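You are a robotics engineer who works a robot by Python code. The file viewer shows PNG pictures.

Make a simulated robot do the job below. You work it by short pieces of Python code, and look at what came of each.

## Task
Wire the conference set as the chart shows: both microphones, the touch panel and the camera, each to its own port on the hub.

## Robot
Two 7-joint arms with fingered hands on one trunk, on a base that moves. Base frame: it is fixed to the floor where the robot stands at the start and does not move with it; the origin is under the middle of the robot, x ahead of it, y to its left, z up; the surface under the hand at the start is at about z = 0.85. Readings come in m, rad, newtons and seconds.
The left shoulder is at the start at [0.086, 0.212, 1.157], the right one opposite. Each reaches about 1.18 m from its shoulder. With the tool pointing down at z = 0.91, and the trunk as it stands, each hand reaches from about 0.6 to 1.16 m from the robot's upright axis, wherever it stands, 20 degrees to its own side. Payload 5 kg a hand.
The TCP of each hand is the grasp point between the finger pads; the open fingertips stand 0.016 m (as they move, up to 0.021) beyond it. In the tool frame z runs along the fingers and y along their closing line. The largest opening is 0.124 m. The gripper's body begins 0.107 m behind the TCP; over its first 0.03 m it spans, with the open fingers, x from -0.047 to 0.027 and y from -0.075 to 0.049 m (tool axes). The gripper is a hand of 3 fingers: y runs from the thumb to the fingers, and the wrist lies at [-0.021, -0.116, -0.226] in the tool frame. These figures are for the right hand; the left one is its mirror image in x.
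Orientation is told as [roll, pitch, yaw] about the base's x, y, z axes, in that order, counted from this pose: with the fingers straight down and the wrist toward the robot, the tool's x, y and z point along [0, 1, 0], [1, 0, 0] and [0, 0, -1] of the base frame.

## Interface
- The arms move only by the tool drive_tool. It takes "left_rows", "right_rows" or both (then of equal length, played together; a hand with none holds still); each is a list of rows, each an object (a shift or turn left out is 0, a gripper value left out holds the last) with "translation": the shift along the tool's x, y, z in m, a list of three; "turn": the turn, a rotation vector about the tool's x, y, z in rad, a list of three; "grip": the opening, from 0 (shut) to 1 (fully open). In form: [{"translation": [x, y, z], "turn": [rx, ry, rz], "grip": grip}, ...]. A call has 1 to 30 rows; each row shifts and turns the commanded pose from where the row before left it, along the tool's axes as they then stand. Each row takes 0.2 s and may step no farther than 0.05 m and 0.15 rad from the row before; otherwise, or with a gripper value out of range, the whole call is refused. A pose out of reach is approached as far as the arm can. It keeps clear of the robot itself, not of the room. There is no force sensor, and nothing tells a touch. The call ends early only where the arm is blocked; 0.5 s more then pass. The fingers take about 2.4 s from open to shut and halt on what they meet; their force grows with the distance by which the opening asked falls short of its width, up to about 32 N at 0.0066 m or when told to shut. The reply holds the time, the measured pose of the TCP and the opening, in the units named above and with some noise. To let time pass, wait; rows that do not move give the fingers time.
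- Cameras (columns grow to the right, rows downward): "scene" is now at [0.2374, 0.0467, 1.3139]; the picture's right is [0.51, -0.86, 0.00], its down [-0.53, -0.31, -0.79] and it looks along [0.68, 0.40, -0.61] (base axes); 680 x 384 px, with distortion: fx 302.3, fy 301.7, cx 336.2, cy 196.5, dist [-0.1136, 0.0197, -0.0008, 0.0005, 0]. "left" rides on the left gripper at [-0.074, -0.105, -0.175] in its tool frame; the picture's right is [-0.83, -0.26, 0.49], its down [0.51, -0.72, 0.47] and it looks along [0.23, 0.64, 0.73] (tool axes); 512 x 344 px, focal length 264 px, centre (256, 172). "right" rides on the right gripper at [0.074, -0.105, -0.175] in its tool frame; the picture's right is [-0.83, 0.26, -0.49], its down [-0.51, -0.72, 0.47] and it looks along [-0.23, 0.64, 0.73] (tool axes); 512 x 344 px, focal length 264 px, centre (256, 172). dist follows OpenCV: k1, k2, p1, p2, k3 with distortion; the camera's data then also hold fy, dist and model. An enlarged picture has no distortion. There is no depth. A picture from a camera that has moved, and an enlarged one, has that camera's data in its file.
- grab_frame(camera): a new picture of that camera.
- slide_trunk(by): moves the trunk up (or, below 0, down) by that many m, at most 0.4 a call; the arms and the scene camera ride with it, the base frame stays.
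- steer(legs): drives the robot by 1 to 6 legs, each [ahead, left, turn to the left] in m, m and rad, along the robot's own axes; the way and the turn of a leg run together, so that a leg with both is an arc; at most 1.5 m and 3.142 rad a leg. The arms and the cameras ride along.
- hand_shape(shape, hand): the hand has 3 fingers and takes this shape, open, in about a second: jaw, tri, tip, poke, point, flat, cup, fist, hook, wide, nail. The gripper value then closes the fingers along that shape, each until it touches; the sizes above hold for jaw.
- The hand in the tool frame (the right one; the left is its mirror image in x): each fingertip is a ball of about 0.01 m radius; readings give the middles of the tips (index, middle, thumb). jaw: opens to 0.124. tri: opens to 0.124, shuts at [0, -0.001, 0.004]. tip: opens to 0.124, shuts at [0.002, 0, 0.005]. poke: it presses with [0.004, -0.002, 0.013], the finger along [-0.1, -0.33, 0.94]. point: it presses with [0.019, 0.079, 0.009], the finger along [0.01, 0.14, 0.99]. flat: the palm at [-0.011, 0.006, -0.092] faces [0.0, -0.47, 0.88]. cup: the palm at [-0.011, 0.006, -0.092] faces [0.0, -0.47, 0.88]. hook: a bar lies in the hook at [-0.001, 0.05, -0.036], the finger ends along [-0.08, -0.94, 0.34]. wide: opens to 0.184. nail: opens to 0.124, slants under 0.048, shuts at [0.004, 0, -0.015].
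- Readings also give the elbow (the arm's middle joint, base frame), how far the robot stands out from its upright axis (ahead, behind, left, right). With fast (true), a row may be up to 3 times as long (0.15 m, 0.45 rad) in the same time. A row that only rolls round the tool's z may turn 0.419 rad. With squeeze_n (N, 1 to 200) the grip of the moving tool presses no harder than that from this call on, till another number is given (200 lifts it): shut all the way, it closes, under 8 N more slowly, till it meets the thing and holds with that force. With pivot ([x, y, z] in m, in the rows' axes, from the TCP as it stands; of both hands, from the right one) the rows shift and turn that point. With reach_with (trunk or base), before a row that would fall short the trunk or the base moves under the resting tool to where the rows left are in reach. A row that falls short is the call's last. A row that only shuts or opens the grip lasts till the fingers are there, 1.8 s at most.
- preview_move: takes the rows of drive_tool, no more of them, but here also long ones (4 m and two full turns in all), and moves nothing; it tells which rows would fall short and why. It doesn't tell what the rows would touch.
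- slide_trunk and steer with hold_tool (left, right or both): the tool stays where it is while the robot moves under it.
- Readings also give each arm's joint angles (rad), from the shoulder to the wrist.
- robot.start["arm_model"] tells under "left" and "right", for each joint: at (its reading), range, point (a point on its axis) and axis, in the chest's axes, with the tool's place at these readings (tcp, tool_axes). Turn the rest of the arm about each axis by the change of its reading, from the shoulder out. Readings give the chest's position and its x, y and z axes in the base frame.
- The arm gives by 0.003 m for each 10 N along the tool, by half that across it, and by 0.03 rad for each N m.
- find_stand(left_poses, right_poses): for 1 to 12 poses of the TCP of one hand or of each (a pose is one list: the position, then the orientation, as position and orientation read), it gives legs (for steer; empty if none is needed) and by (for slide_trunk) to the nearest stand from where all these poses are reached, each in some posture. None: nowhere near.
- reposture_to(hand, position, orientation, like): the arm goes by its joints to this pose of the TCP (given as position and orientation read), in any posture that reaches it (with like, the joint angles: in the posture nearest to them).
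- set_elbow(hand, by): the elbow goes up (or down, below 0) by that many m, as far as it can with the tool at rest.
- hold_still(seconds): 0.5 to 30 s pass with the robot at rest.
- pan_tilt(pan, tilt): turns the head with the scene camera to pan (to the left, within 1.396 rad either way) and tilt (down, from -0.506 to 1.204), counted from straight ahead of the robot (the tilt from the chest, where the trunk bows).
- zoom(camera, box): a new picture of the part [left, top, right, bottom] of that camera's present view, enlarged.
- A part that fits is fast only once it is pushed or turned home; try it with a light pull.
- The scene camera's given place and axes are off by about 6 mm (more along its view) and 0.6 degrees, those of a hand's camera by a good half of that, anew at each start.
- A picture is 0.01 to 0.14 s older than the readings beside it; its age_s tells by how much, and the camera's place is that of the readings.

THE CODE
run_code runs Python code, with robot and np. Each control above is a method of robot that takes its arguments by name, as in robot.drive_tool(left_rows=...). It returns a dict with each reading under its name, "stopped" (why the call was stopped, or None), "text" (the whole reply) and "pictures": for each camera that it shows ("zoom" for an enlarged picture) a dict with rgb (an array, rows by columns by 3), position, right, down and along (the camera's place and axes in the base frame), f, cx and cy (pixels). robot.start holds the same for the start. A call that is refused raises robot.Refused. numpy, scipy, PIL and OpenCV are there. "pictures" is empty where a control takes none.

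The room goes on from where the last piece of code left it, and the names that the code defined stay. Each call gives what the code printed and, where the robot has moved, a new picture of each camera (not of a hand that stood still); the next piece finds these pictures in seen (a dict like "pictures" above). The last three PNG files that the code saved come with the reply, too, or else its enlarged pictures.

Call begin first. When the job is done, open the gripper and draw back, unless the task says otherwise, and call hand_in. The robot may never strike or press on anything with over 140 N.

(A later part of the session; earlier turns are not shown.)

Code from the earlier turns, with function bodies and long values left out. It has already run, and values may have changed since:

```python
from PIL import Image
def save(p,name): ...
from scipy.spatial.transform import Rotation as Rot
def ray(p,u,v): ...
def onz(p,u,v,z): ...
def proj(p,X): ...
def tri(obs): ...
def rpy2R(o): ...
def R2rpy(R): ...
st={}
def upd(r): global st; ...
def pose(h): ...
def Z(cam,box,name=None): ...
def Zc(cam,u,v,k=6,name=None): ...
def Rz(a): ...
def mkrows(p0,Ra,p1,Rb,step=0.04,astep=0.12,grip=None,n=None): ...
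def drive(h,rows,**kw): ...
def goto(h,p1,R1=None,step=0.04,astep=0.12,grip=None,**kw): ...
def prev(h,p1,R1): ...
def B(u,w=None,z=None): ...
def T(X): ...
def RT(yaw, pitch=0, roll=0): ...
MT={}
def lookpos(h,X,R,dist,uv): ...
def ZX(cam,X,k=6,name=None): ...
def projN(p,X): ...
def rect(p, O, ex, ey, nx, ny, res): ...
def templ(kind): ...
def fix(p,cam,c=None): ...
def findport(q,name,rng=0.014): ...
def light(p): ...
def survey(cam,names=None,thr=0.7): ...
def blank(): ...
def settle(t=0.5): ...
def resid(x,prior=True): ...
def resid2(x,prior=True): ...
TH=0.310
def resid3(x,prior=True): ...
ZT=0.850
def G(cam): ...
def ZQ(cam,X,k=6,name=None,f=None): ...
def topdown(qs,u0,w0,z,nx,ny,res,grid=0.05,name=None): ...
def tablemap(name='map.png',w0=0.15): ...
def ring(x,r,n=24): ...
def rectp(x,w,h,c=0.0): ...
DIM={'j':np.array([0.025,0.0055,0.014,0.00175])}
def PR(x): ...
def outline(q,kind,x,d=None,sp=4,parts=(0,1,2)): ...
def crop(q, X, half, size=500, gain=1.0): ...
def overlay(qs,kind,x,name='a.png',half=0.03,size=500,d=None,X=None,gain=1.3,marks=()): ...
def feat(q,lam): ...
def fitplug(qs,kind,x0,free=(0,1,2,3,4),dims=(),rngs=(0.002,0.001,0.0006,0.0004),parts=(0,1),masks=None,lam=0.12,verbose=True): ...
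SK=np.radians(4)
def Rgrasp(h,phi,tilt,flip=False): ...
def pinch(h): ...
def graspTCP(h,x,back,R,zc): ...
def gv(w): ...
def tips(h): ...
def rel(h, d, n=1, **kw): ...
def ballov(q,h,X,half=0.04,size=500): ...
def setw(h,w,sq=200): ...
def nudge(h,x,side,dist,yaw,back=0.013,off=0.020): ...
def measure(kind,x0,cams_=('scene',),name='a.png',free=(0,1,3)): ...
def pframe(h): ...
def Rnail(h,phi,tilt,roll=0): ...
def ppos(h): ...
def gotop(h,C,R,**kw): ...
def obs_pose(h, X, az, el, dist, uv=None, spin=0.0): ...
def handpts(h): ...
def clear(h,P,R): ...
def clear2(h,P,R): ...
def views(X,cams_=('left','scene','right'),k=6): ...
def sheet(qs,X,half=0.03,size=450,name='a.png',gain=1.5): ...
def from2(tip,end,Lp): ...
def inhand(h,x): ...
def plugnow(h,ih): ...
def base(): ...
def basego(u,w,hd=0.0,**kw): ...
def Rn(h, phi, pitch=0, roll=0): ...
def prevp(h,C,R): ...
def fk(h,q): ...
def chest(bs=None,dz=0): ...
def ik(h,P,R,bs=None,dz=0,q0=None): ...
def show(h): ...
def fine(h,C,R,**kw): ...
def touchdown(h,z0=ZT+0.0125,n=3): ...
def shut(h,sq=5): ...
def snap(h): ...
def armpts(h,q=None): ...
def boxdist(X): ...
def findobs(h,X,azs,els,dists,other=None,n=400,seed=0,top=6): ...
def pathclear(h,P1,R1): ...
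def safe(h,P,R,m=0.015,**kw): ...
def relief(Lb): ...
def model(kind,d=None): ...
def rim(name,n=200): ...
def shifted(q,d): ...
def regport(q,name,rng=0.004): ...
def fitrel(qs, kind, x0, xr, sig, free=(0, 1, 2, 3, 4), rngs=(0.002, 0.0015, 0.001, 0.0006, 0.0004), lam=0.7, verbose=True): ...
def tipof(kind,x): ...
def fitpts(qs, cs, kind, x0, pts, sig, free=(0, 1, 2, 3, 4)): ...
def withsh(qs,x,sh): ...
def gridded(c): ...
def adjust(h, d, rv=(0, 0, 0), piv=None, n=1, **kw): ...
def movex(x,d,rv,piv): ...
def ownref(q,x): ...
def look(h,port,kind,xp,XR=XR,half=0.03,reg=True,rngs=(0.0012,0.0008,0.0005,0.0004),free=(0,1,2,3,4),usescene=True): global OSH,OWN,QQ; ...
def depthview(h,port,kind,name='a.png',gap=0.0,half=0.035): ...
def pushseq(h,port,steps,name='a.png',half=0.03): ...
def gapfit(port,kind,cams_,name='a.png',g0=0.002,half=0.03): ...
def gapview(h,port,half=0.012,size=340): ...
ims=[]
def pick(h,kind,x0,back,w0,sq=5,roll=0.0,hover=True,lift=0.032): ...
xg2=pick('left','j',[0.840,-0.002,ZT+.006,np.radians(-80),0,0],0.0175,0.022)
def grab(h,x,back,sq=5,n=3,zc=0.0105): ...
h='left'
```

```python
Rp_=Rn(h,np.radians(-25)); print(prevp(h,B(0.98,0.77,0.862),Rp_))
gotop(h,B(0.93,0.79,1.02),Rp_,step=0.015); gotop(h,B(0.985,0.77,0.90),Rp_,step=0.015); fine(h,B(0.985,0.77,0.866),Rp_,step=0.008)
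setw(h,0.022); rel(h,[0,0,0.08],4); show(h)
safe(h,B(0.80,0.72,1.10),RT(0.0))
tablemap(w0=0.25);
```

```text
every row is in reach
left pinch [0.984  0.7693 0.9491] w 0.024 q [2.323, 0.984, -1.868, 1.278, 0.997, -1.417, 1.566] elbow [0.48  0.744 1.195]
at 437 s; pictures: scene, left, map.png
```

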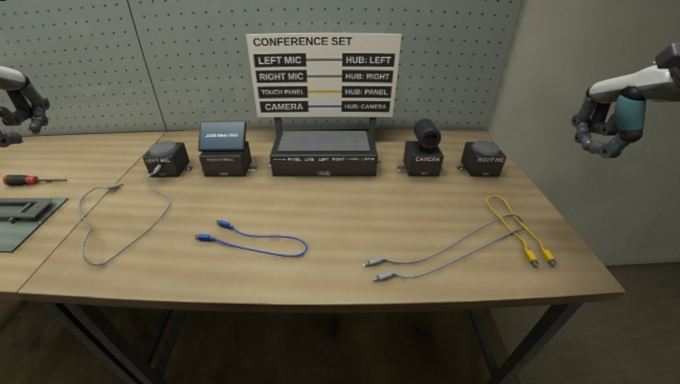

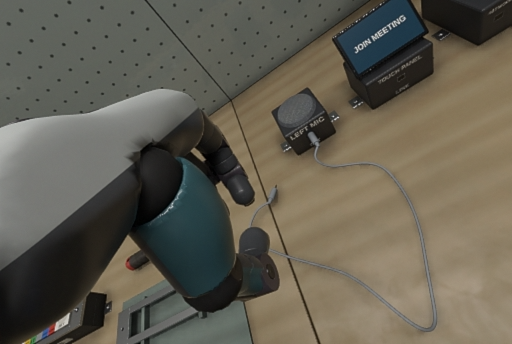

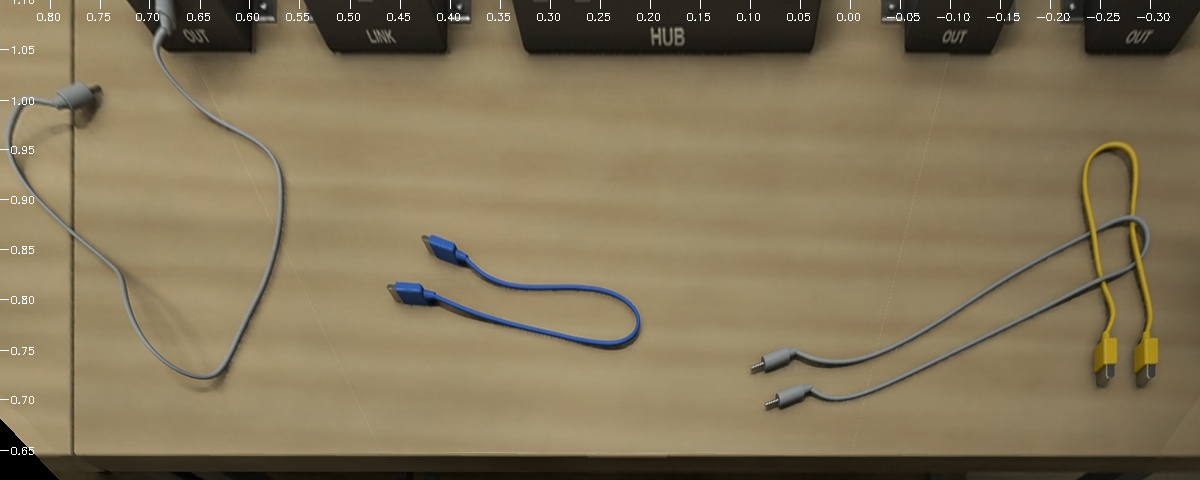

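```python
safe('left',B(0.72,0.80,1.12),RT(0.0))
h='right'; setw(h,0.028)
upd(robot.set_elbow(hand='right',by=0.12)); show(h)
Rg=Rn(h,np.radians(65)); print(prevp(h,B(0.84,0.37,0.93),Rg))
safe(h,B(0.82,0.15,1.02),RT(-0.2)); safe(h,B(0.84,0.365,0.925)-Rg@pframe(h)[3],Rg); settle(); show(h)
X=B(0.83,0.42,0.855); q=ZQ(h,X,3); qs_=ZQ('scene',X,6)
a=topdown(q,0.83,0.425,ZT+0.0085,700,650,0.00015,0.01); b=topdown(qs_,0.83,0.425,ZT+0.0085,700,650,0.00015,0.01)
Image.fromarray(np.hstack([a,b])).save('a.png')
```

```text
right pinch [ 0.7817 -0.295   1.0922] w 0.0293 q [2.943, 1.381, -2.121, 1.969, 1.436, -1.192, 0.602] elbow [ 0.281 -0.521  1.223]
every row is in reach
right pinch [0.8443 0.3624 0.9278] w 0.0293 q [2.334, 0.009, -1.834, 1.576, 1.131, -1.63, 2.059] elbow [ 0.659 -0.025  1.233]
at 449 s; pictures: scene, right, left, a.png
```

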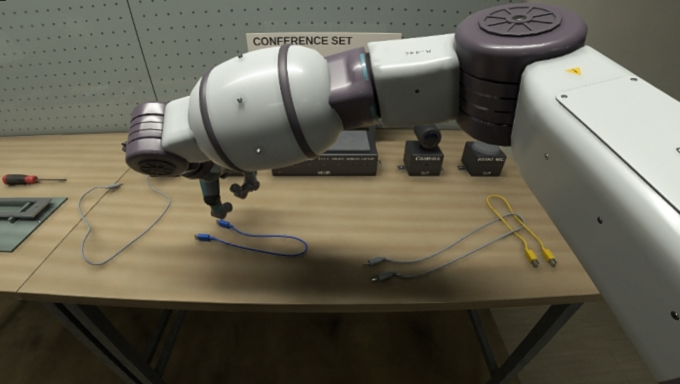

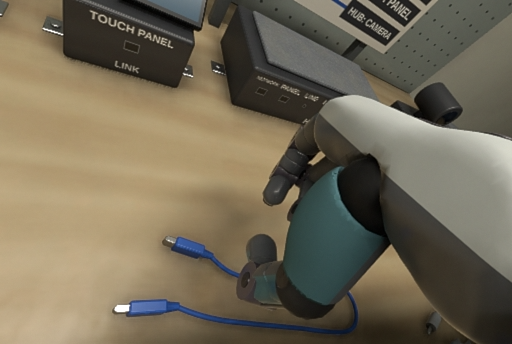

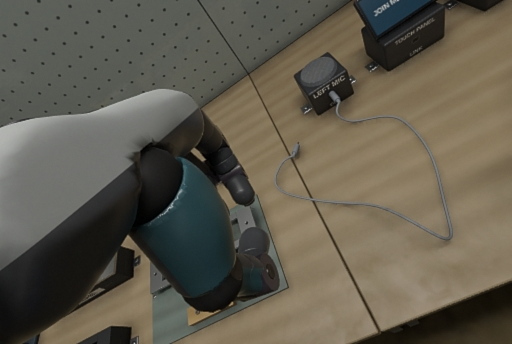

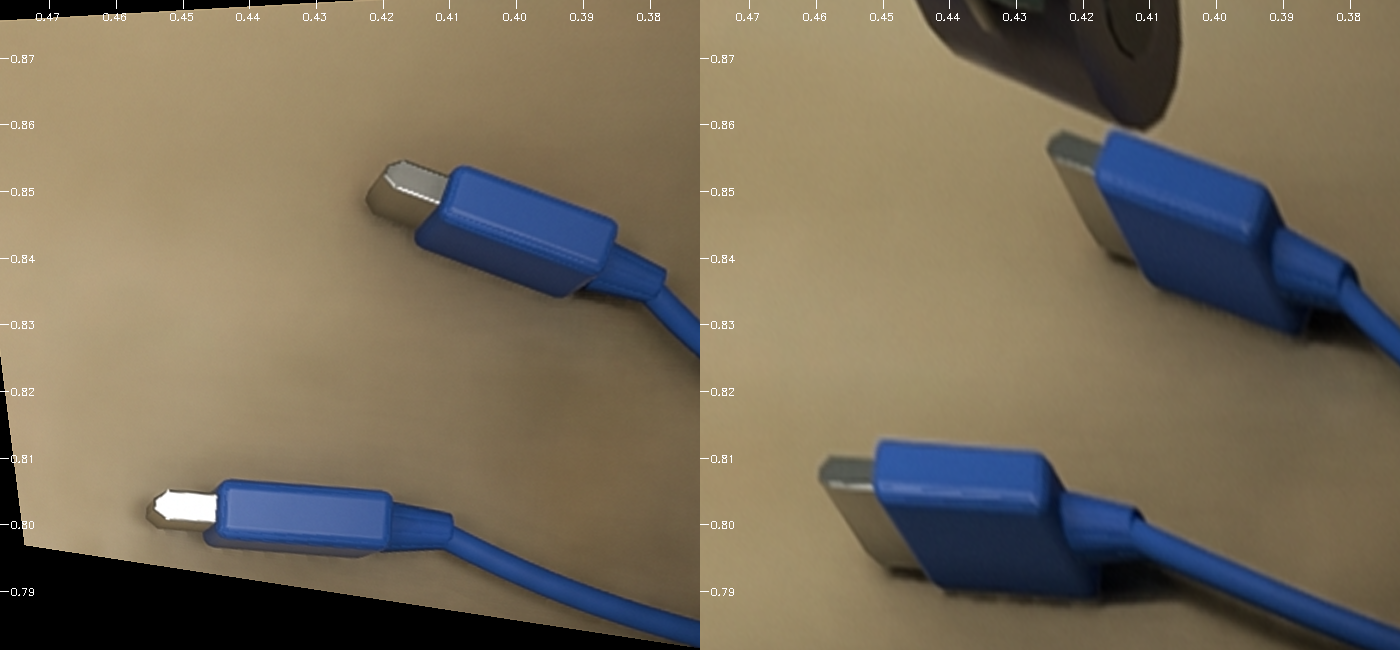

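```python
DIM['u']=np.array([0.026,0.016,0.008,0.011,0.012,0.0045,0.002])
xb2,d=fitplug([q,qs_],'u',[0.8015,0.445,ZT+0.008,np.radians(87),0,np.pi/2],free=(0,1,2,3),dims=(0,1,2,3,4,5),rngs=(0.003,0.002,0.001,0.0006,0.0004),lam=0.2)
overlay([q,qs_],'u',xb2,'a.png',d=d)
xb1,d1=fitplug([q,qs_],'u',[0.848,0.412,ZT+0.008,np.radians(70),0,np.pi/2],free=(0,1,2,3),dims=(0,1,2,3,4,5),rngs=(0.003,0.002,0.001,0.0006,0.0004),lam=0.2)
overlay([q,qs_],'u',xb1,'b.png',d=d1)
```

```text
fit [0.8026 0.4473 0.8573] deg [86.  0. 90.] n [127, 139] inl [0.89, 0.95] [0.0256 0.0167 0.007  0.0092 0.0137 0.0026 0.002 ]
fit [0.8484 0.4124 0.8575] deg [70.1  0.  90. ] n [157, 103] inl [0.98, 0.83] [0.0259 0.0143 0.0091 0.0089 0.0126 0.0039 0.002 ]
at 449 s; pictures: a.png, b.png
```

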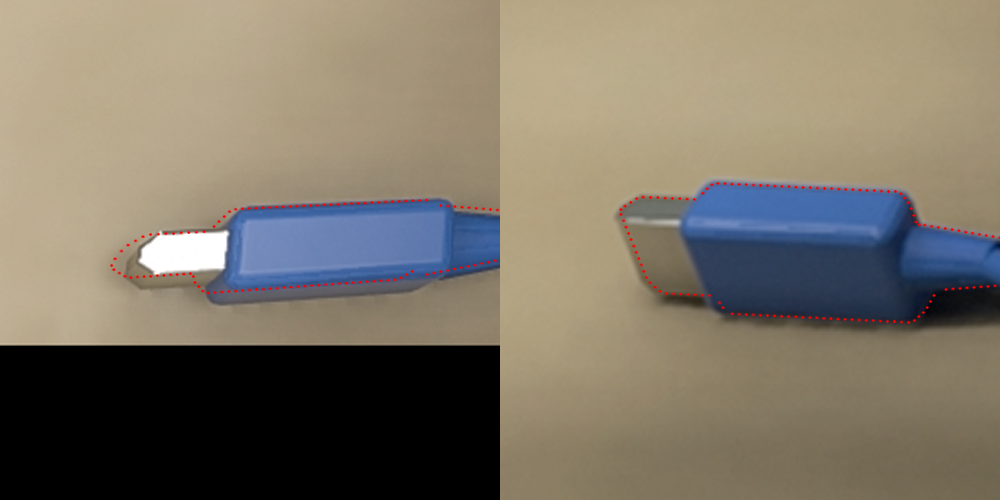

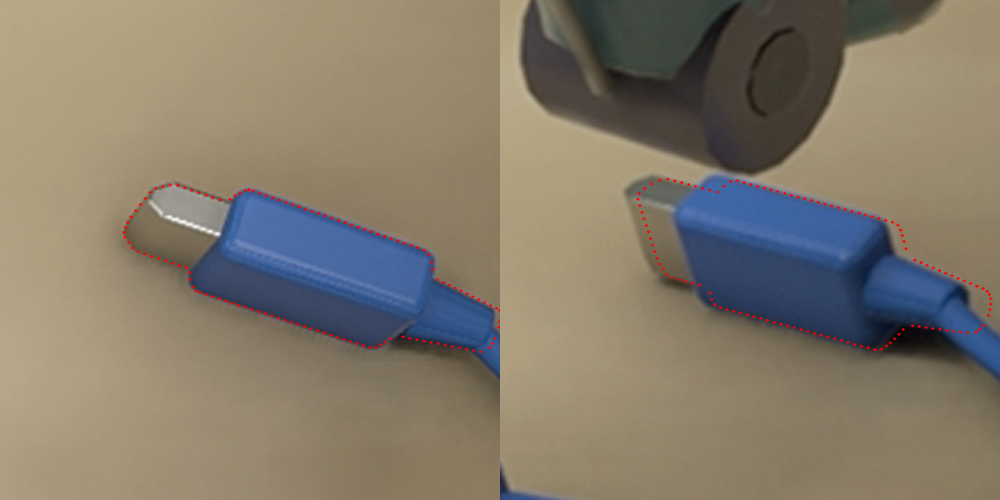

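```python
DIM['u']=np.array([0.026,0.016,0.008,0.0095,0.012,0.0045,0.002])
def nudge(h,x,side,dist,yaw,back=0.013,off=0.020,z=0.0138,step=0.008):
    P,Rp=PR(x); n=B(-np.sin(x[3]),np.cos(x[3]),0)*side; R=RT(yaw)
    C=P-back*Rp[:,0]-n*off; C[2]=ZT+z
    S_=C-R@pinch(h)
    if st[h+'_shape']!='tip': upd(robot.hand_shape(shape='tip',hand=h))
    if st[h+'_grip_width']>0.005: setw(h,0.001)
    assert st[h+'_grip_width']<0.005
    safe(h,S_+[0,0,0.06],R); drive(h,[{}])
    goto(h,S_+[0,0,0.025],R,step=0.015); drive(h,[{}]); goto(h,S_,R,step=0.007); print(tips(h)[[0,2]].ravel())
    rel(h,T(n*(dist+0.005)),int(dist/step)+1); rel(h,T(-n*0.004)); rel(h,[0,0,0.07],3)
rel(h,[0,0,0.04],2)
xb1[1]+=0.001
nudge(h,xb1,-1,0.012,xb1[3],off=0.0185,z=0.0175,step=0.003)
nudge(h,xb2,+1,0.012,xb2[3],off=0.0185,z=0.0175,step=0.003)
safe(h,B(0.80,0.25,1.02),RT(0.6)); settle()
X=B(0.83,0.42,0.855); qs_=ZQ('scene',X,6,'a.png')
topdown(qs_,0.83,0.425,ZT+0.008,800,750,0.00015,0.01,'b.png');
```

```text
[0.8272 0.4133 0.8675 0.8281 0.401  0.8688]
[0.8205 0.4369 0.8673 0.8247 0.4253 0.8687]
at 476 s; pictures: scene, right, a.png, b.png
```

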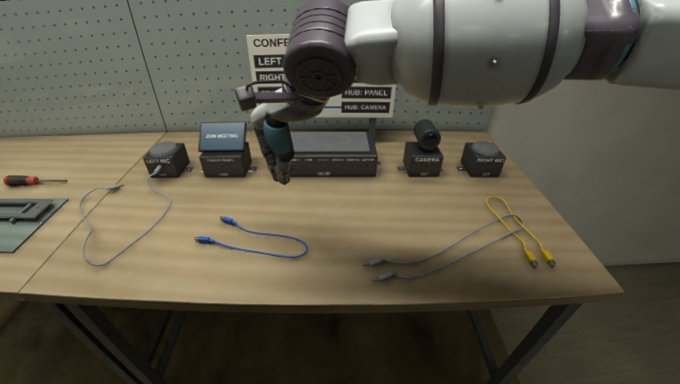

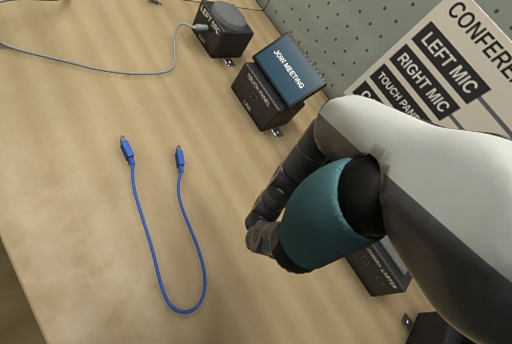

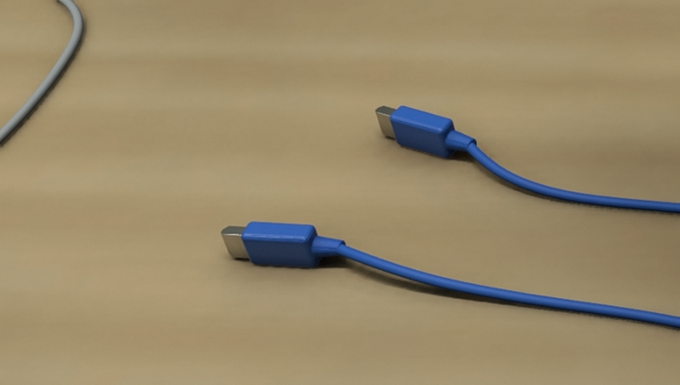

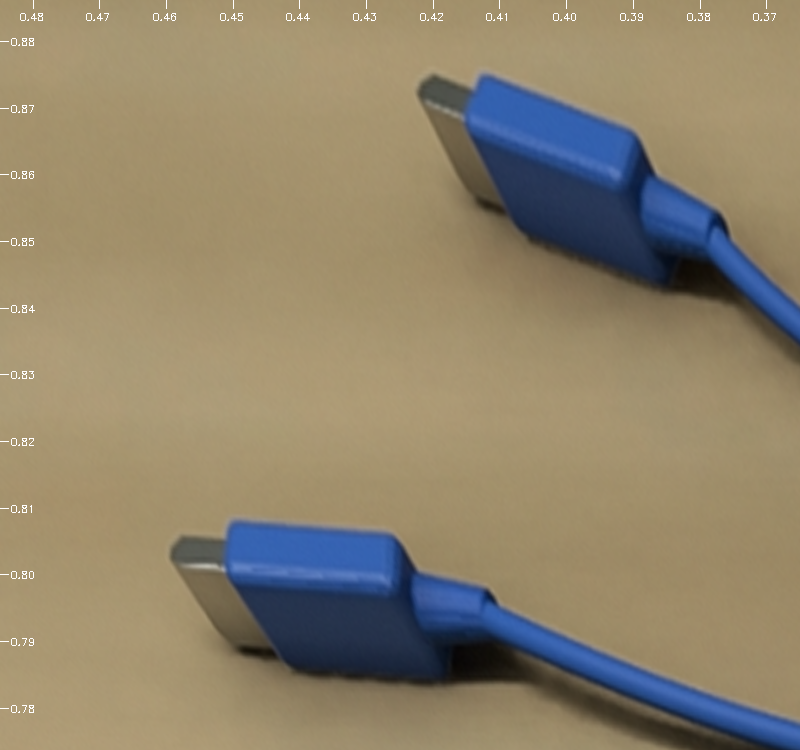

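```python
xb1=measure('u',[0.864,0.410,ZT+0.008,np.radians(70),0,np.pi/2],('scene',),'a.png')
xb2=measure('u',[0.798,0.447,ZT+0.008,np.radians(86),0,np.pi/2],('scene',),'b.png')
for hh in ['right','left']:
  for roll in [0,45,-45]:
    R=Rz(TH)@Rot.from_euler('ZYX',[xb1[3],0,np.radians(roll)]).as_matrix()@Rz(-TH)@RT(-np.pi/2)
    P=B(0.88,0.39,0.872); q_,e,pts=ik(hh,P,R)
    print(hh,roll,q_.round(2),round(e,2),pts.round(2).ravel(),round(min(boxdist(a)-r for a,r in armpts(hh,q_)),3),prev(hh,P,R)[:100].split('\n')[0])
```

```text
fit [0.8634 0.4104 0.858 ] deg [68.8  0.  90. ] n [121] inl [0.88] 
fit [0.797  0.4467 0.858 ] deg [85.5  0.  90. ] n [139] inl [0.96] 
right 0 [ 2.3  -0.05 -1.9   1.41  1.15 -1.44  1.91] 0.0 [0.66 0.   1.22 0.76 0.41 1.1 ] 0.177 every row is in reach
right 45 [ 2.14 -0.06 -1.69  0.9   1.78 -1.51  1.31] 0.0 [0.66 0.01 1.15 0.94 0.34 1.11] 0.08 every row is in reach
right -45 [ 2.25 -0.24 -2.15  1.5   0.56 -1.85  2.25] 0.0 [0.64 0.09 1.19 0.65 0.46 0.95] 0.03 every row is in reach
left 0 [ 2.17  1.03 -1.74  1.88  1.17 -0.88  0.64] 0.0 [0.47 0.76 1.16 0.78 0.45 1.1 ] 0.178 every row is in reach
left 45 [ 2.21  0.63 -1.79  1.3   1.71 -1.55  0.29] 0.0 [0.59 0.62 1.18 0.96 0.38 1.11] 0.061 every row is in reach
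left -45 [ 2.23  1.16 -2.17  2.06  2.48  0.64 -0.95] 0.0 [0.41 0.79 1.16 0.66 0.5  0.95] 0.03 every row is in reach
at 476 s; pictures: scene, a.png, b.png
```

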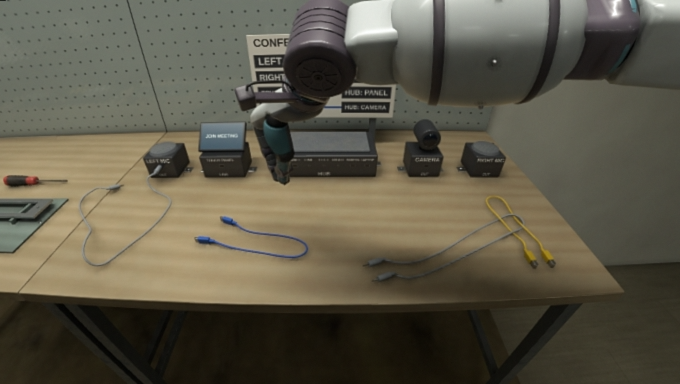

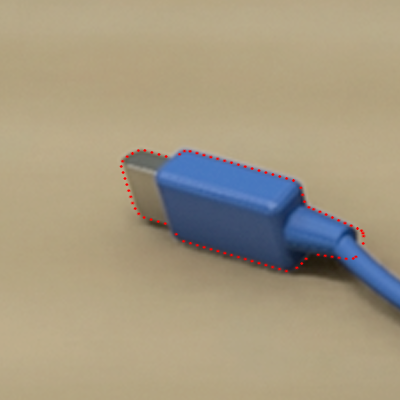

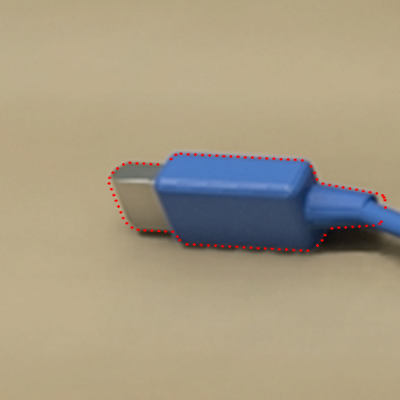

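```python
def Rtip(phi,yawoff,roll=0): return Rz(TH)@Rot.from_euler('ZYX',[phi,0,roll]).as_matrix()@Rz(-TH)@RT(yawoff)
def tipover(h,x,yawoff,roll,thick,back=0.013,move=(0,0,0),zrel=0.027):
    if st[h+'_shape']!='tip': upd(robot.hand_shape(shape='tip',hand=h))
    setw(h,thick+0.011)
    P,Rp=PR(x); C=P-back*Rp[:,0]; C[2]=ZT+0.0128; R=Rtip(x[3],yawoff); S_=C-R@pinch(h)
    safe(h,S_+[0,0,0.06],R); drive(h,[{}]); goto(h,S_+[0,0,0.022],R,step=0.015); drive(h,[{}]); goto(h,S_,R,step=0.007); print(tips(h)[[0,2]].ravel())
    shut(h,5); ims=[snap(h)]
    rel(h,[0,0,0.03],4); ims.append(snap(h)); print(st[h+'_grip_width'])
    R2=Rtip(x[3],yawoff,roll); C2=C+B(np.array(move,float)); C2[2]=ZT+zrel+0.015
    goto(h,C2-R2@pinch(h),R2,astep=0.08); drive(h,[{}]); C2[2]=ZT+zrel; goto(h,C2-R2@pinch(h),R2,step=0.005); print(tips(h)[[0,2]].ravel(),st[h+'_grip_width']); ims.append(snap(h))
    setw(h,thick+0.008); ims.append(snap(h))
    drive(h,[{'translation':[0,0,-0.007]}]*4); rel(h,[0,0,0.05],2)
    Image.fromarray(np.hstack(ims)).save('a.png')
h='right'
tipover(h,xb1,-np.pi/2-SK,np.radians(45),0.008,move=(0.01,0,0))
safe(h,B(0.86,0.30,0.98),RT(-0.3)); settle()
ZQ('scene',B(0.84,0.42,0.855),6,'b.png');
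```

```text
[0.8773 0.3923 0.8619 0.8388 0.407  0.8633]
shut [0.003, 0.0024, 0.0024, 0.0024] [[0.003, 0.0117, 0.0063], [-0.0124, -0.0035, -0.0679], [0.001, -0.0123, 0.0033]] 0.0331
0.0023
[0.8754 0.3964 0.8654 0.8614 0.4014 0.8846] 0.0023
at 500 s; pictures: scene, right, a.png, b.png
```

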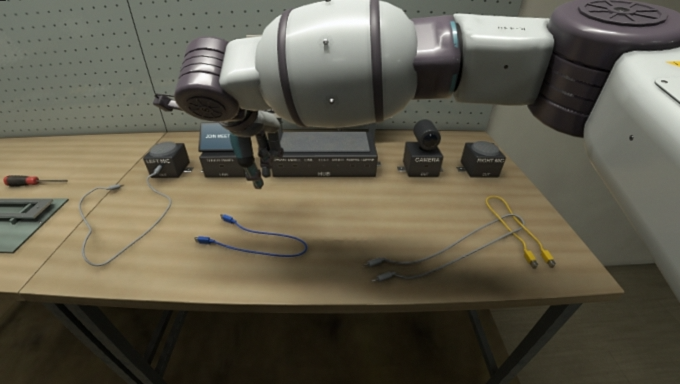

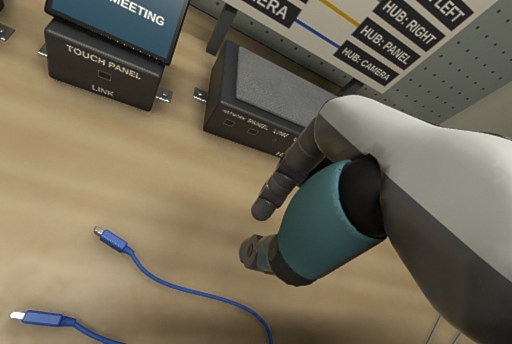

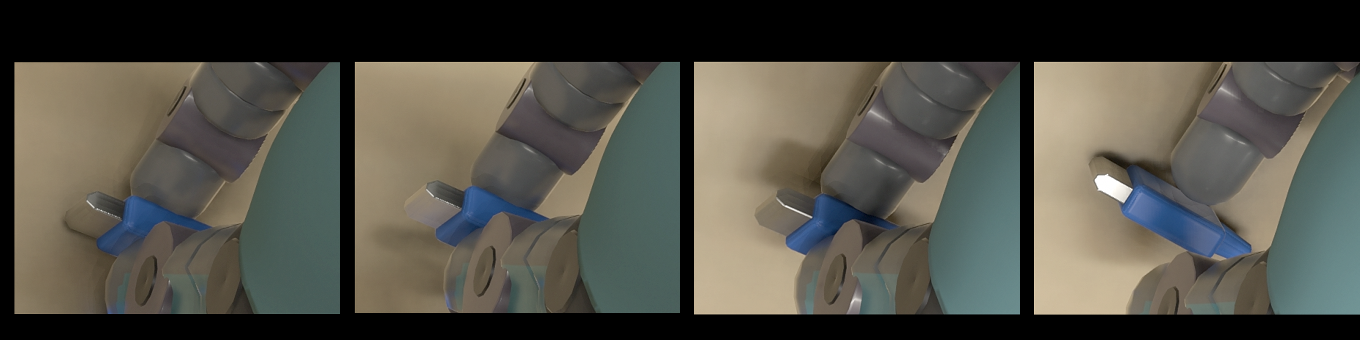

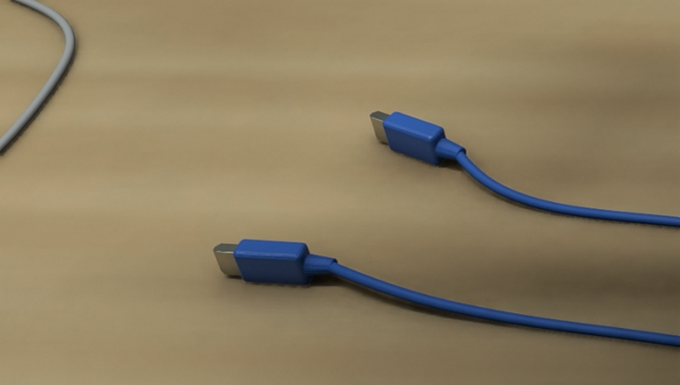

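```python
xb1=measure('u',[0.868,0.411,ZT+0.008,np.radians(63),0,np.pi/2],('scene',),None)
def nailtip(h,x,side,hh,thick,back=0.013,push=0.016):
    # side=+1: tip the plug toward its own left. hh: plug height
    if st[h+'_shape']!='nail': upd(robot.hand_shape(shape='nail',hand=h))
    setw(h,0.040); half=(st[h+'_fingertips'][0][1]-st[h+'_fingertips'][2][1])/2
    P,Rp=PR(x); n=B(-np.sin(x[3]),np.cos(x[3]),0)*side; R=Rn(h,x[3])
    C=P-back*Rp[:,0]+n*(half-0.0065-thick/2-0.005); C[2]=ZT+hh+0.0075
    safe(h,C+[0,0,0.05]-R@pframe(h)[3],R); fine(h,C+[0,0,0.012],R,step=0.015); fine(h,C,R,step=0.005); print(T(C),T(ppos(h)))
    ims=[snap(h)]
    rel(h,T(n*0.005),3); rel(h,T(n*0.007)+[0,0,0.0025],5); ims.append(snap(h))
    rel(h,T(n*(push-0.007)),5); ims.append(snap(h)); rel(h,[0,0,0.04],4); settle(); ims.append(snap(h))
    Image.fromarray(np.hstack(ims)).save('a.png')
nailtip(h,xb1,-1,0.016,0.008)
ZQ('scene',B(0.84,0.42,0.855),6,'b.png');
```

```text
fit [0.8706 0.4119 0.858 ] deg [65.1  0.  90. ] n [119] inl [0.86] 
[0.8789 0.3937 0.8735] [0.8791 0.3943 0.8735]
at 515 s; pictures: scene, right, a.png, b.png
```

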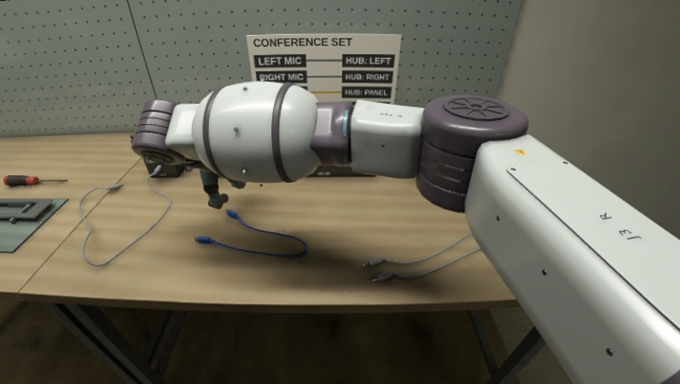

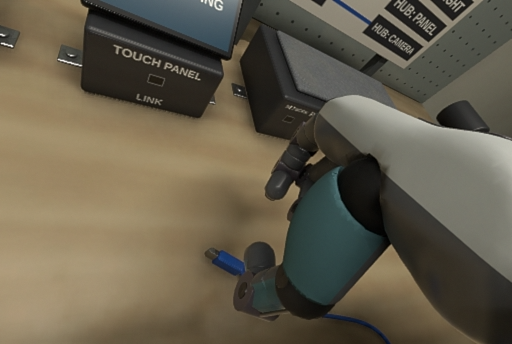

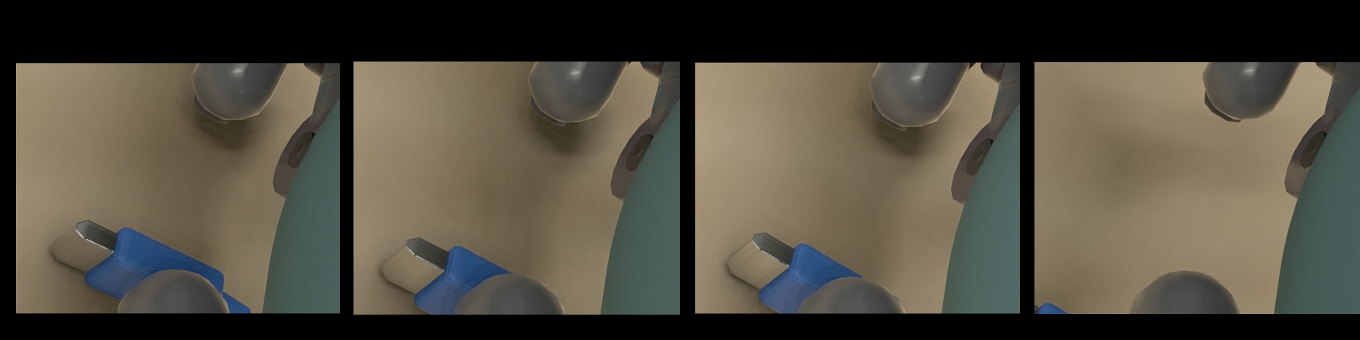

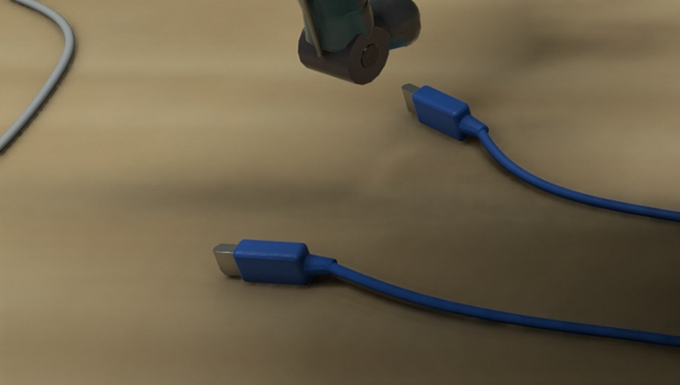

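```python
rel(h,[0,0,0.08],3)
safe(h,B(0.78,-0.05,1.03),RT(0.0)); safe(h,B(0.70,-0.38,0.96),RT(0.6)); settle(); show(h)
X=B(0.74,-0.275,0.857); q=ZQ(h,X,4); qs_=ZQ('scene',X,6)
DIM['e']=np.array([0.03,0.016,0.013,0.015,0.012,0.008,0.003])
Image.fromarray(np.hstack([gridded(crop(q,X,0.045,650,1.3)),gridded(crop(qs_,X,0.045,650,1.3))])).save('a.png')
```

```text
right pinch [ 0.6967 -0.3763  0.9807] w 0.0413 q [1.986, 1.648, -1.353, 1.897, 1.848, -1.026, -0.419] elbow [ 0.183 -0.534  1.167]
at 522 s; pictures: scene, right, a.png
```

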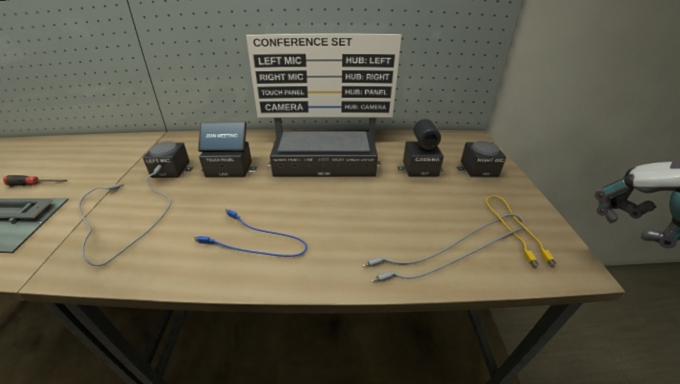

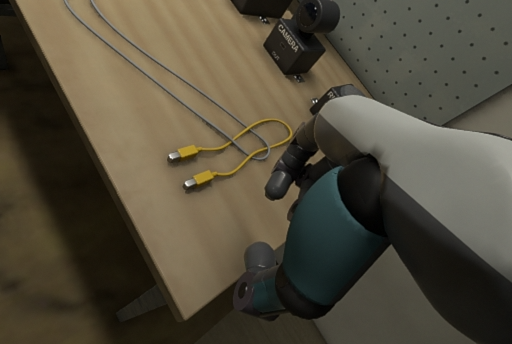

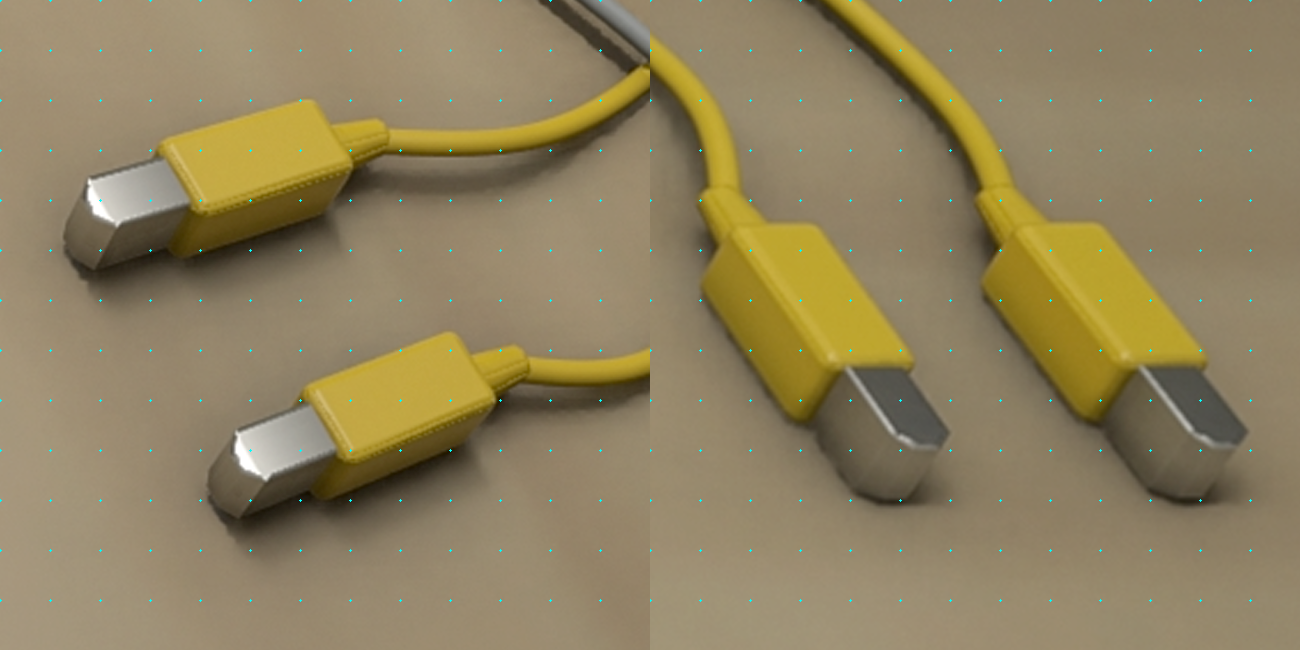

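```python
c0,c1=crop(q,X,0.045,650),crop(qs_,X,0.045,650)
for n,a,b in [('rearL',(308,101),(85,226)),('rearR',(350,165),(168,226)),('frontL',(163,147),(183,362)),('frontR',(203,210),(260,360)),('noseRbase',(190,205),(260,368)),('noseLbase',(163,160),(197,368)),('noseL',(92,180),(245,437)),('noseR',(115,223),(297,433))]:
    Xp,e=tri([(c0,*a),(c1,*b)]); print(n,T(Xp),np.round(e,4))
DIM['e']=np.array([0.028,0.016,0.013,0.016,0.012,0.008,0.003])
xy1,d=fitplug([qs_],'e',[0.729,-0.256,ZT+0.008,np.pi,0,np.pi/2],free=(0,1,3),rngs=(0.004,0.003,0.002),lam=0.2),None
xy1,d=fitplug([qs_],'e',xy1,free=(0,1,3),dims=(0,1,2,3,4,5),rngs=(0.002,0.001,0.0006,0.0004),lam=0.2)
overlay([q,qs_],'e',xy1,'a.png',d=d,half=0.035)
```

```text
rearL [ 0.752  -0.2451  0.8641] [0.0001 0.0001]
rearR [ 0.752  -0.2566  0.8644] [0.0003 0.0003]
frontL [ 0.7282 -0.2457  0.8638] [0.0003 0.0003]
frontR [ 0.7285 -0.2563  0.8639] [0.0003 0.0003]
noseRbase [ 0.7269 -0.2552  0.8642] [0.0004 0.0004]
noseLbase [ 0.7275 -0.2474  0.8634] [0.0003 0.0003]
noseL [ 0.7164 -0.2474  0.8633] [0.0007 0.0007]
noseR [ 0.7163 -0.2543  0.8637] [0.0004 0.0004]
fit [ 0.7279 -0.2506  0.858 ] deg [175.4   0.   90. ] n [148] inl [0.39] 
fit [ 0.7267 -0.2503  0.858 ] deg [178.5   0.   90. ] n [157] inl [0.97] [0.0264 0.0136 0.0125 0.0139 0.0141 0.0061 0.003 ]
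at 522 s; pictures: a.png
```

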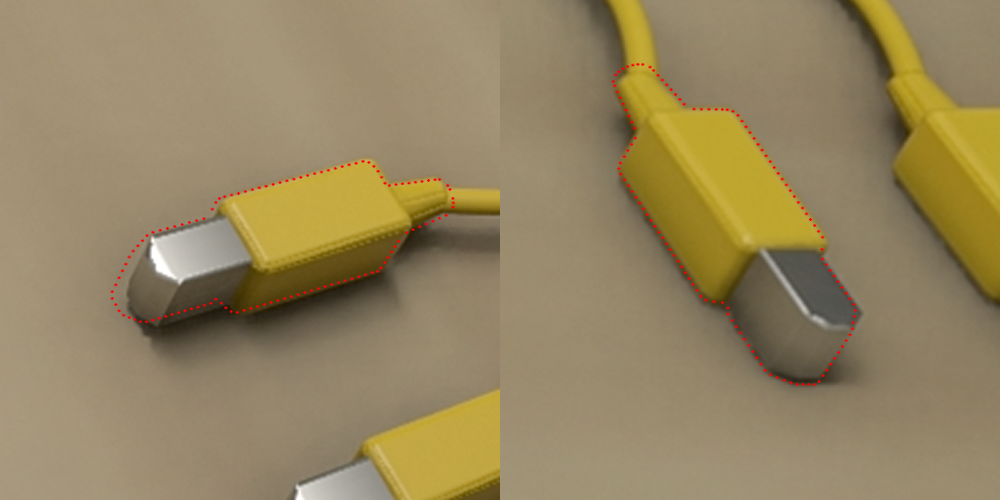

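```python
DIM['e']=np.array([0.026,0.014,0.0125,0.014,0.0117,0.008,0.003])
def tipframe(h):
    s=1 if h=='right' else -1
    b=np.array([0.0028*s,0.034,0.002]); b/=np.linalg.norm(b); c=np.array([0,0,1.]); c-=b*(c@b); c/=np.linalg.norm(c)
    return np.array([np.cross(b,c),b,c]).T, np.array([0.0016*s,-0.0005,0.0045])
def tippose(h,C,b,hdir,X,lean):
    z=-(hdir*np.cos(lean)+X*np.sin(lean)); F,o=tipframe(h); R=np.array([np.cross(b,z),b,z]).T@F.T
    return C-R@o,R
def fingers(h,w):
    s=1 if h=='right' else -1; e=(w-0.011)/2
    ch=[([(0.003,0.0157+e,0.005),(0.004,0.026+e,-0.012),(0.007,0.036+.8*e,-0.042),(0.018,0.033,-0.11)],[.0095,.012,.013,.013]),
        ([(0,-0.0177-e,0.0035),(0.001,-0.035-e,-0.02),(0.004,-0.058-.5*e,-0.062),(0.004,-0.055,-0.12)],[.0105,.013,.016,.024]),
        ([(-0.013,-0.004,-0.058),(-0.013,0.004,-0.038),(-0.016,0.046,-0.04),(-0.02,0.036,-0.11)],[.0095,.012,.013,.013]),
        ([(-0.005,0.015,-0.12),(-0.015,-0.06,-0.165),(-0.021,-0.116,-0.226)],[.035,.042,.06]),
        ([(0.074,-0.105,-0.175),(0.02,-0.11,-0.2)],[.02,.012])]
    out=[]
    for pts,rs in ch:
        for i in range(len(pts)-1):
            for t in np.linspace(0,1,7): out.append(np.r_[(np.array(pts[i])*(1-t)+np.array(pts[i+1])*t)*[s,1,1],rs[i]*(1-t)+rs[i+1]*t])
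    return np.array(out)
def handgap(Pl,Rl,wl,Pr,Rr,wr):
    a,b=fingers('left',wl),fingers('right',wr); A=Pl+a[:,:3]@Rl.T; Bb=Pr+b[:,:3]@Rr.T
    D=np.linalg.norm(A[:,None]-Bb[None],axis=2)-a[:,3:]-b[:,3]; i,j=np.unravel_index(D.argmin(),D.shape); return round(D.min(),4),i//7,j//7
def poseA(x,xa,lean,wo=0.0045):
    P,Rp=PR(x); return tippose('left',P+xa*Rp[:,0]+wo*Rp[:,1],Rp[:,2],Rp[:,1],Rp[:,0],lean)
def poseB(x,xb,lean,out=0.0):
    P,Rp=PR(x); Pp,R=tippose('right',P+xb*Rp[:,0],-Rp[:,1],Rp[:,2],Rp[:,0],lean); return Pp-out*R[:,2],R
xh=np.array([0.80,0.25,1.02,np.pi/2,0,np.radians(40)])
print(T(PR(xh)[1][:,1]),T(PR(xh)[1][:,2]))
for la in [0,15,25]:
  for lb in [-35,-45]:
    for xa,xb in [(-0.005,-0.018),(-0.004,-0.019)]:
        PA,RA=poseA(xh,xa,np.radians(la)); 
        print(la,lb,xa,xb,[handgap(PA,RA,0.003,*poseB(xh,xb,np.radians(lb),o),w) for o,w in[(0,0.012),(0,0.026),(0.015,0.026)]],handgap(PA,RA,0.014,*poseB(xh,xb,np.radians(lb)),0.012))
for roll in [30,40,50]:
  xh[5]=np.radians(roll)
  for hh,(P,R) in [('left',poseA(xh,-0.005,np.radians(15))),('right',poseB(xh,-0.018,np.radians(-40)))]:
    q_,e,pts=ik(hh,P,R); print(roll,hh,q_.round(2),round(e,2),pts.round(2).ravel(),round(min(boxdist(a)-r for a,r in armpts(hh,q_)),3))
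```

```text
[-0.766   0.      0.6428] [ 0.6428 -0.      0.766 ]
0 -35 -0.005 -0.018 [(np.float64(-0.0024), np.int64(1), np.int64(3)), (np.float64(-0.0028), np.int64(1), np.int64(3)), (np.float64(0.0002), np.int64(1), np.int64(3))] (np.float64(0.0001), np.int64(1), np.int64(3))
0 -35 -0.004 -0.019 [(np.float64(-0.0005), np.int64(1), np.int64(3)), (np.float64(-0.0009), np.int64(1), np.int64(3)), (np.float64(0.0021), np.int64(1), np.int64(3))] (np.float64(0.0019), np.int64(1), np.int64(3))
0 -45 -0.005 -0.018 [(np.float64(-0.0), np.int64(0), np.int64(3)), (np.float64(0.0002), np.int64(1), np.int64(3)), (np.float64(0.0027), np.int64(0), np.int64(3))] (np.float64(0.0035), np.int64(1), np.int64(3))
0 -45 -0.004 -0.019 [(np.float64(0.0014), np.int64(0), np.int64(3)), (np.float64(0.0017), np.int64(1), np.int64(3)), (np.float64(0.0045), np.int64(0), np.int64(3))] (np.float64(0.0051), np.int64(1), np.int64(3))
15 -35 -0.005 -0.018 [(np.float64(0.0013), np.int64(0), np.int64(3)), (np.float64(0.0034), np.int64(0), np.int64(3)), (np.float64(0.0043), np.int64(0), np.int64(3))] (np.float64(0.0049), np.int64(0), np.int64(3))
15 -35 -0.004 -0.019 [(np.float64(0.0028), np.int64(0), np.int64(3)), (np.float64(0.0048), np.int64(0), np.int64(3)), (np.float64(0.0062), np.int64(0), np.int64(3))] (np.float64(0.0064), np.int64(0), np.int64(3))
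15 -45 -0.005 -0.018 [(np.float64(0.0014), np.int64(0), np.int64(3)), (np.float64(0.0037), np.int64(0), np.int64(3)), (np.float64(0.0067), np.int64(0), np.int64(3))] (np.float64(0.0055), np.int64(3), np.int64(3))
15 -45 -0.004 -0.019 [(np.float64(0.0028), np.int64(0), np.int64(3)), (np.float64(0.0049), np.int64(0), np.int64(3)), (np.float64(0.0085), np.int64(0), np.int64(3))] (np.float64(0.0065), np.int64(3), np.int64(3))
25 -35 -0.005 -0.018 [(np.float64(0.0019), np.int64(0), np.int64(3)), (np.float64(0.0049), np.int64(0), np.int64(3)), (np.float64(0.0066), np.int64(0), np.int64(3))] (np.float64(0.0055), np.int64(3), np.int64(3))
25 -35 -0.004 -0.019 [(np.float64(0.0032), np.int64(0), np.int64(3)), (np.float64(0.0061), np.int64(0), np.int64(3)), (np.float64(0.0084), np.int64(0), np.int64(3))] (np.float64(0.0065), np.int64(3), np.int64(3))
25 -45 -0.005 -0.018 [(np.float64(0.0019), np.int64(0), np.int64(3)), (np.float64(0.0048), np.int64(0), np.int64(3)), (np.float64(0.0087), np.int64(0), np.int64(3))] (np.float64(0.0054), np.int64(3), np.int64(3))
25 -45 -0.004 -0.019 [(np.float64(0.0032), np.int64(0), np.int64(3)), (np.float64(0.006), np.int64(0), np.int64(3)), (np.float64(0.0105), np.int64(0), np.int64(3))] (np.float64(0.0065), np.int64(3), np.int64(3))
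30 left [ 1.84  0.99 -1.65  2.42 -0.57 -1.33  1.92] 0.0 [0.47 0.75 1.07 0.55 0.32 1.02] 0.119
30 right [ 2.17  0.66 -1.46  1.87  1.55 -1.15  1.71] 0.0 [ 0.58 -0.32  1.17  0.77  0.08  1.23] 0.252
40 left [ 1.85  1.   -1.53  2.45 -0.28 -1.31  1.82] 0.0 [0.47 0.75 1.07 0.55 0.32 1.06] 0.155
40 right [ 2.26  0.62 -1.58  1.77  1.79 -1.15  1.64] 0.0 [ 0.59 -0.31  1.2   0.8   0.08  1.23] 0.281
50 left [ 1.91  0.99 -1.48  2.44  0.02 -1.3   1.75] 0.0 [0.47 0.75 1.09 0.56 0.32 1.1 ] 0.185
50 right [ 2.3   0.58 -1.65  1.66  2.   -1.19  1.57] 0.0 [ 0.6  -0.29  1.22  0.84  0.08  1.22] 0.257
at 522 s; pictures: none, as the robot has not moved
```

```python
safe('right',B(0.76,-0.30,1.08),RT(0.0))
upd(robot.hand_shape(shape='tip',hand='right')); setw('right',0.027)
# fused hand pose: reading and camera pose averaged
MS={'left':[],'right':[]}
def logmount(h,p):
    P,R=pose(h); Rc=np.array([p['right'],p['down'],p['along']]).T; U,_,Vt=np.linalg.svd(Rc)
    m=np.r_[R.T@(p['position']-P),Rot.from_matrix(MT[h][1].T@R.T@U@Vt).as_rotvec()]
    if not MS[h] or np.abs(m-MS[h][-1]).max()>1e-4: MS[h].append(m)
h='left'; setw(h,0.02)
if st[h+'_shape']!='tip': upd(robot.hand_shape(shape='tip',hand=h))
setw(h,0.019)
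xb1=measure('u',[0.886,0.406,ZT+0.008,np.radians(57),0,np.pi/2],('scene',),'b.png')
PA,RA=poseA(xb1,-0.0045,np.radians(15),0.005)
safe(h,PA+B(0,0.08,0.12),RA); safe(h,PA+B(0,0.0,0.05),RA); drive(h,[{}]); goto(h,PA+[0,0,0.018],RA,step=0.015); settle(); show(h)
qs=views(B(xb1[:3]),('left','scene'),4)
Image.fromarray(np.hstack([ballov(q,h,B(xb1[:3])) for q in qs])).save('a.png'); print(tips(h)[[0,2]],T(PA),T(pose(h)[0]))
```

```text
fit [0.8879 0.4046 0.858 ] deg [58.5  0.  90. ] n [108] inl [0.85] 
left pinch [0.8887 0.4034 0.9004] w 0.0214 q [2.152, 1.073, -1.726, 1.731, 1.674, -0.712, 0.229] elbow [0.447 0.771 1.155]
[[0.9046 0.3919 0.8809]
 [0.8703 0.4111 0.8808]] [0.887  0.4031 0.8669] [0.8893 0.4032 0.8843]
at 539 s; pictures: scene, right, left, b.png, a.png
```

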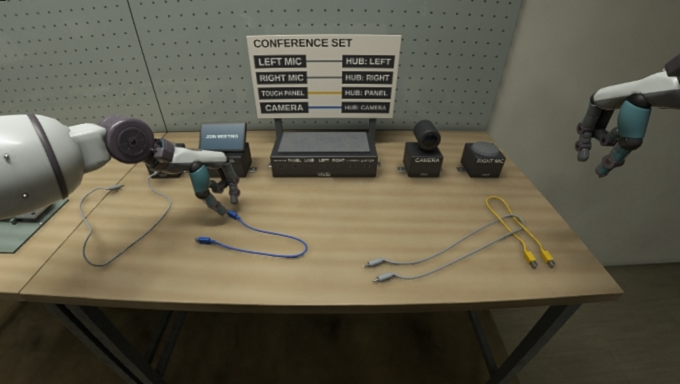

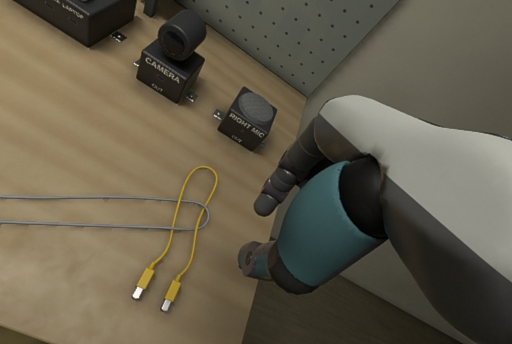

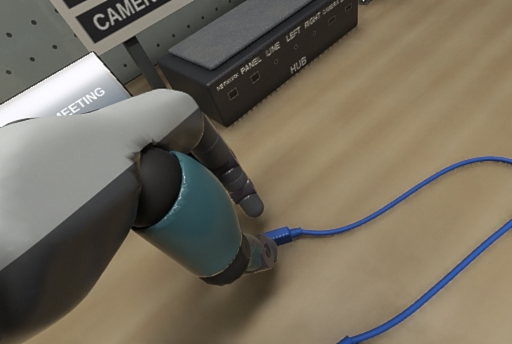

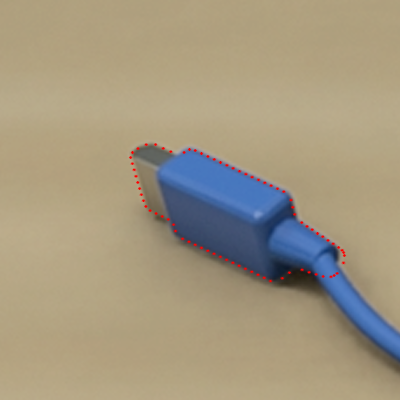

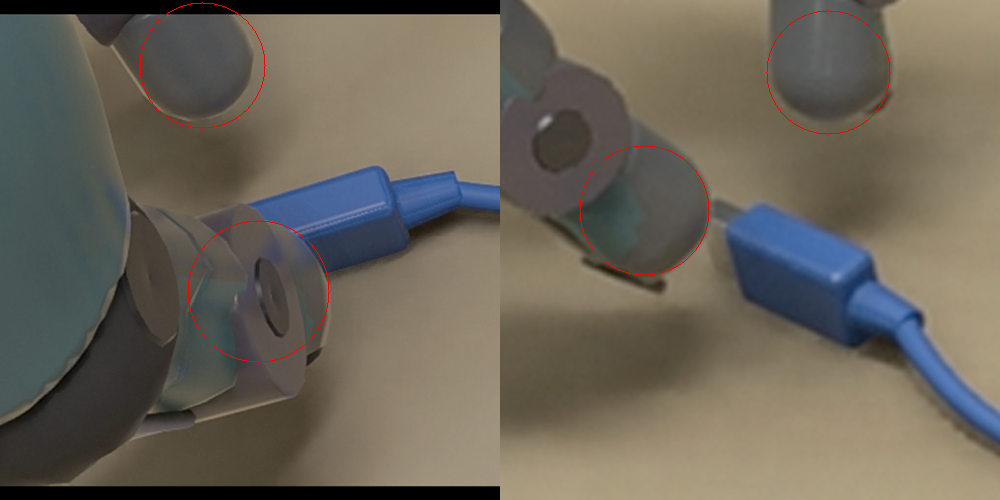

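```python
def tpos(h):
    P,R=pose(h); return P+R@tipframe(h)[1]
def snap(h,half=0.035,size=340):
    C=ppos(h) if st[h+'_shape']=='nail' else tpos(h); return crop(ZQ(h,C,4),C,half,size,1.4)['rgb']
goto(h,PA+[0,0,0.002],RA,step=0.006); drive(h,[{}]); print(T(tpos(h)))
zs=[]
for i in range(2): rel(h,[0,0,-0.0012]); zs.append(tpos(h)[2]-ZT)
print(zs); shut(h,5); ims=[snap(h)]
rel(h,[0,0,0.03],4); drive(h,[{'grip':0.0}]*2,squeeze_n=8); ims.append(snap(h)); print(st[h+'_grip_width'])
xh=np.array([0.89,0.22,1.02,np.pi/2,0,np.radians(40)])
PH,RH=poseA(xh,-0.0045,np.radians(15),0.005)
rel(h,[0,-0.03,0.07],5); safe(h,PH,RH,step=0.02,astep=0.08); settle(); ims.append(snap(h)); show(h)
Image.fromarray(np.hstack(ims)).save('a.png')
ZQ('scene',B(xh[:3]),6,'b.png');
```

```text
[0.8845 0.4012 0.8693]
[np.float64(0.017261409623646085), np.float64(0.01676140962364614)]
shut [0.005, 0.0044, 0.0044, 0.0044] [[-0.003, 0.0125, 0.005], [0.0129, -0.0035, -0.0696], [-0.0001, -0.0128, 0.0041]] 0.0368
0.0062
left pinch [0.87   0.2201 1.0374] w 0.0052 q [1.841, 0.874, -1.47, 2.229, -0.239, -1.201, 1.796] elbow [0.509 0.71  1.064]
at 553 s; pictures: scene, left, a.png, b.png
```

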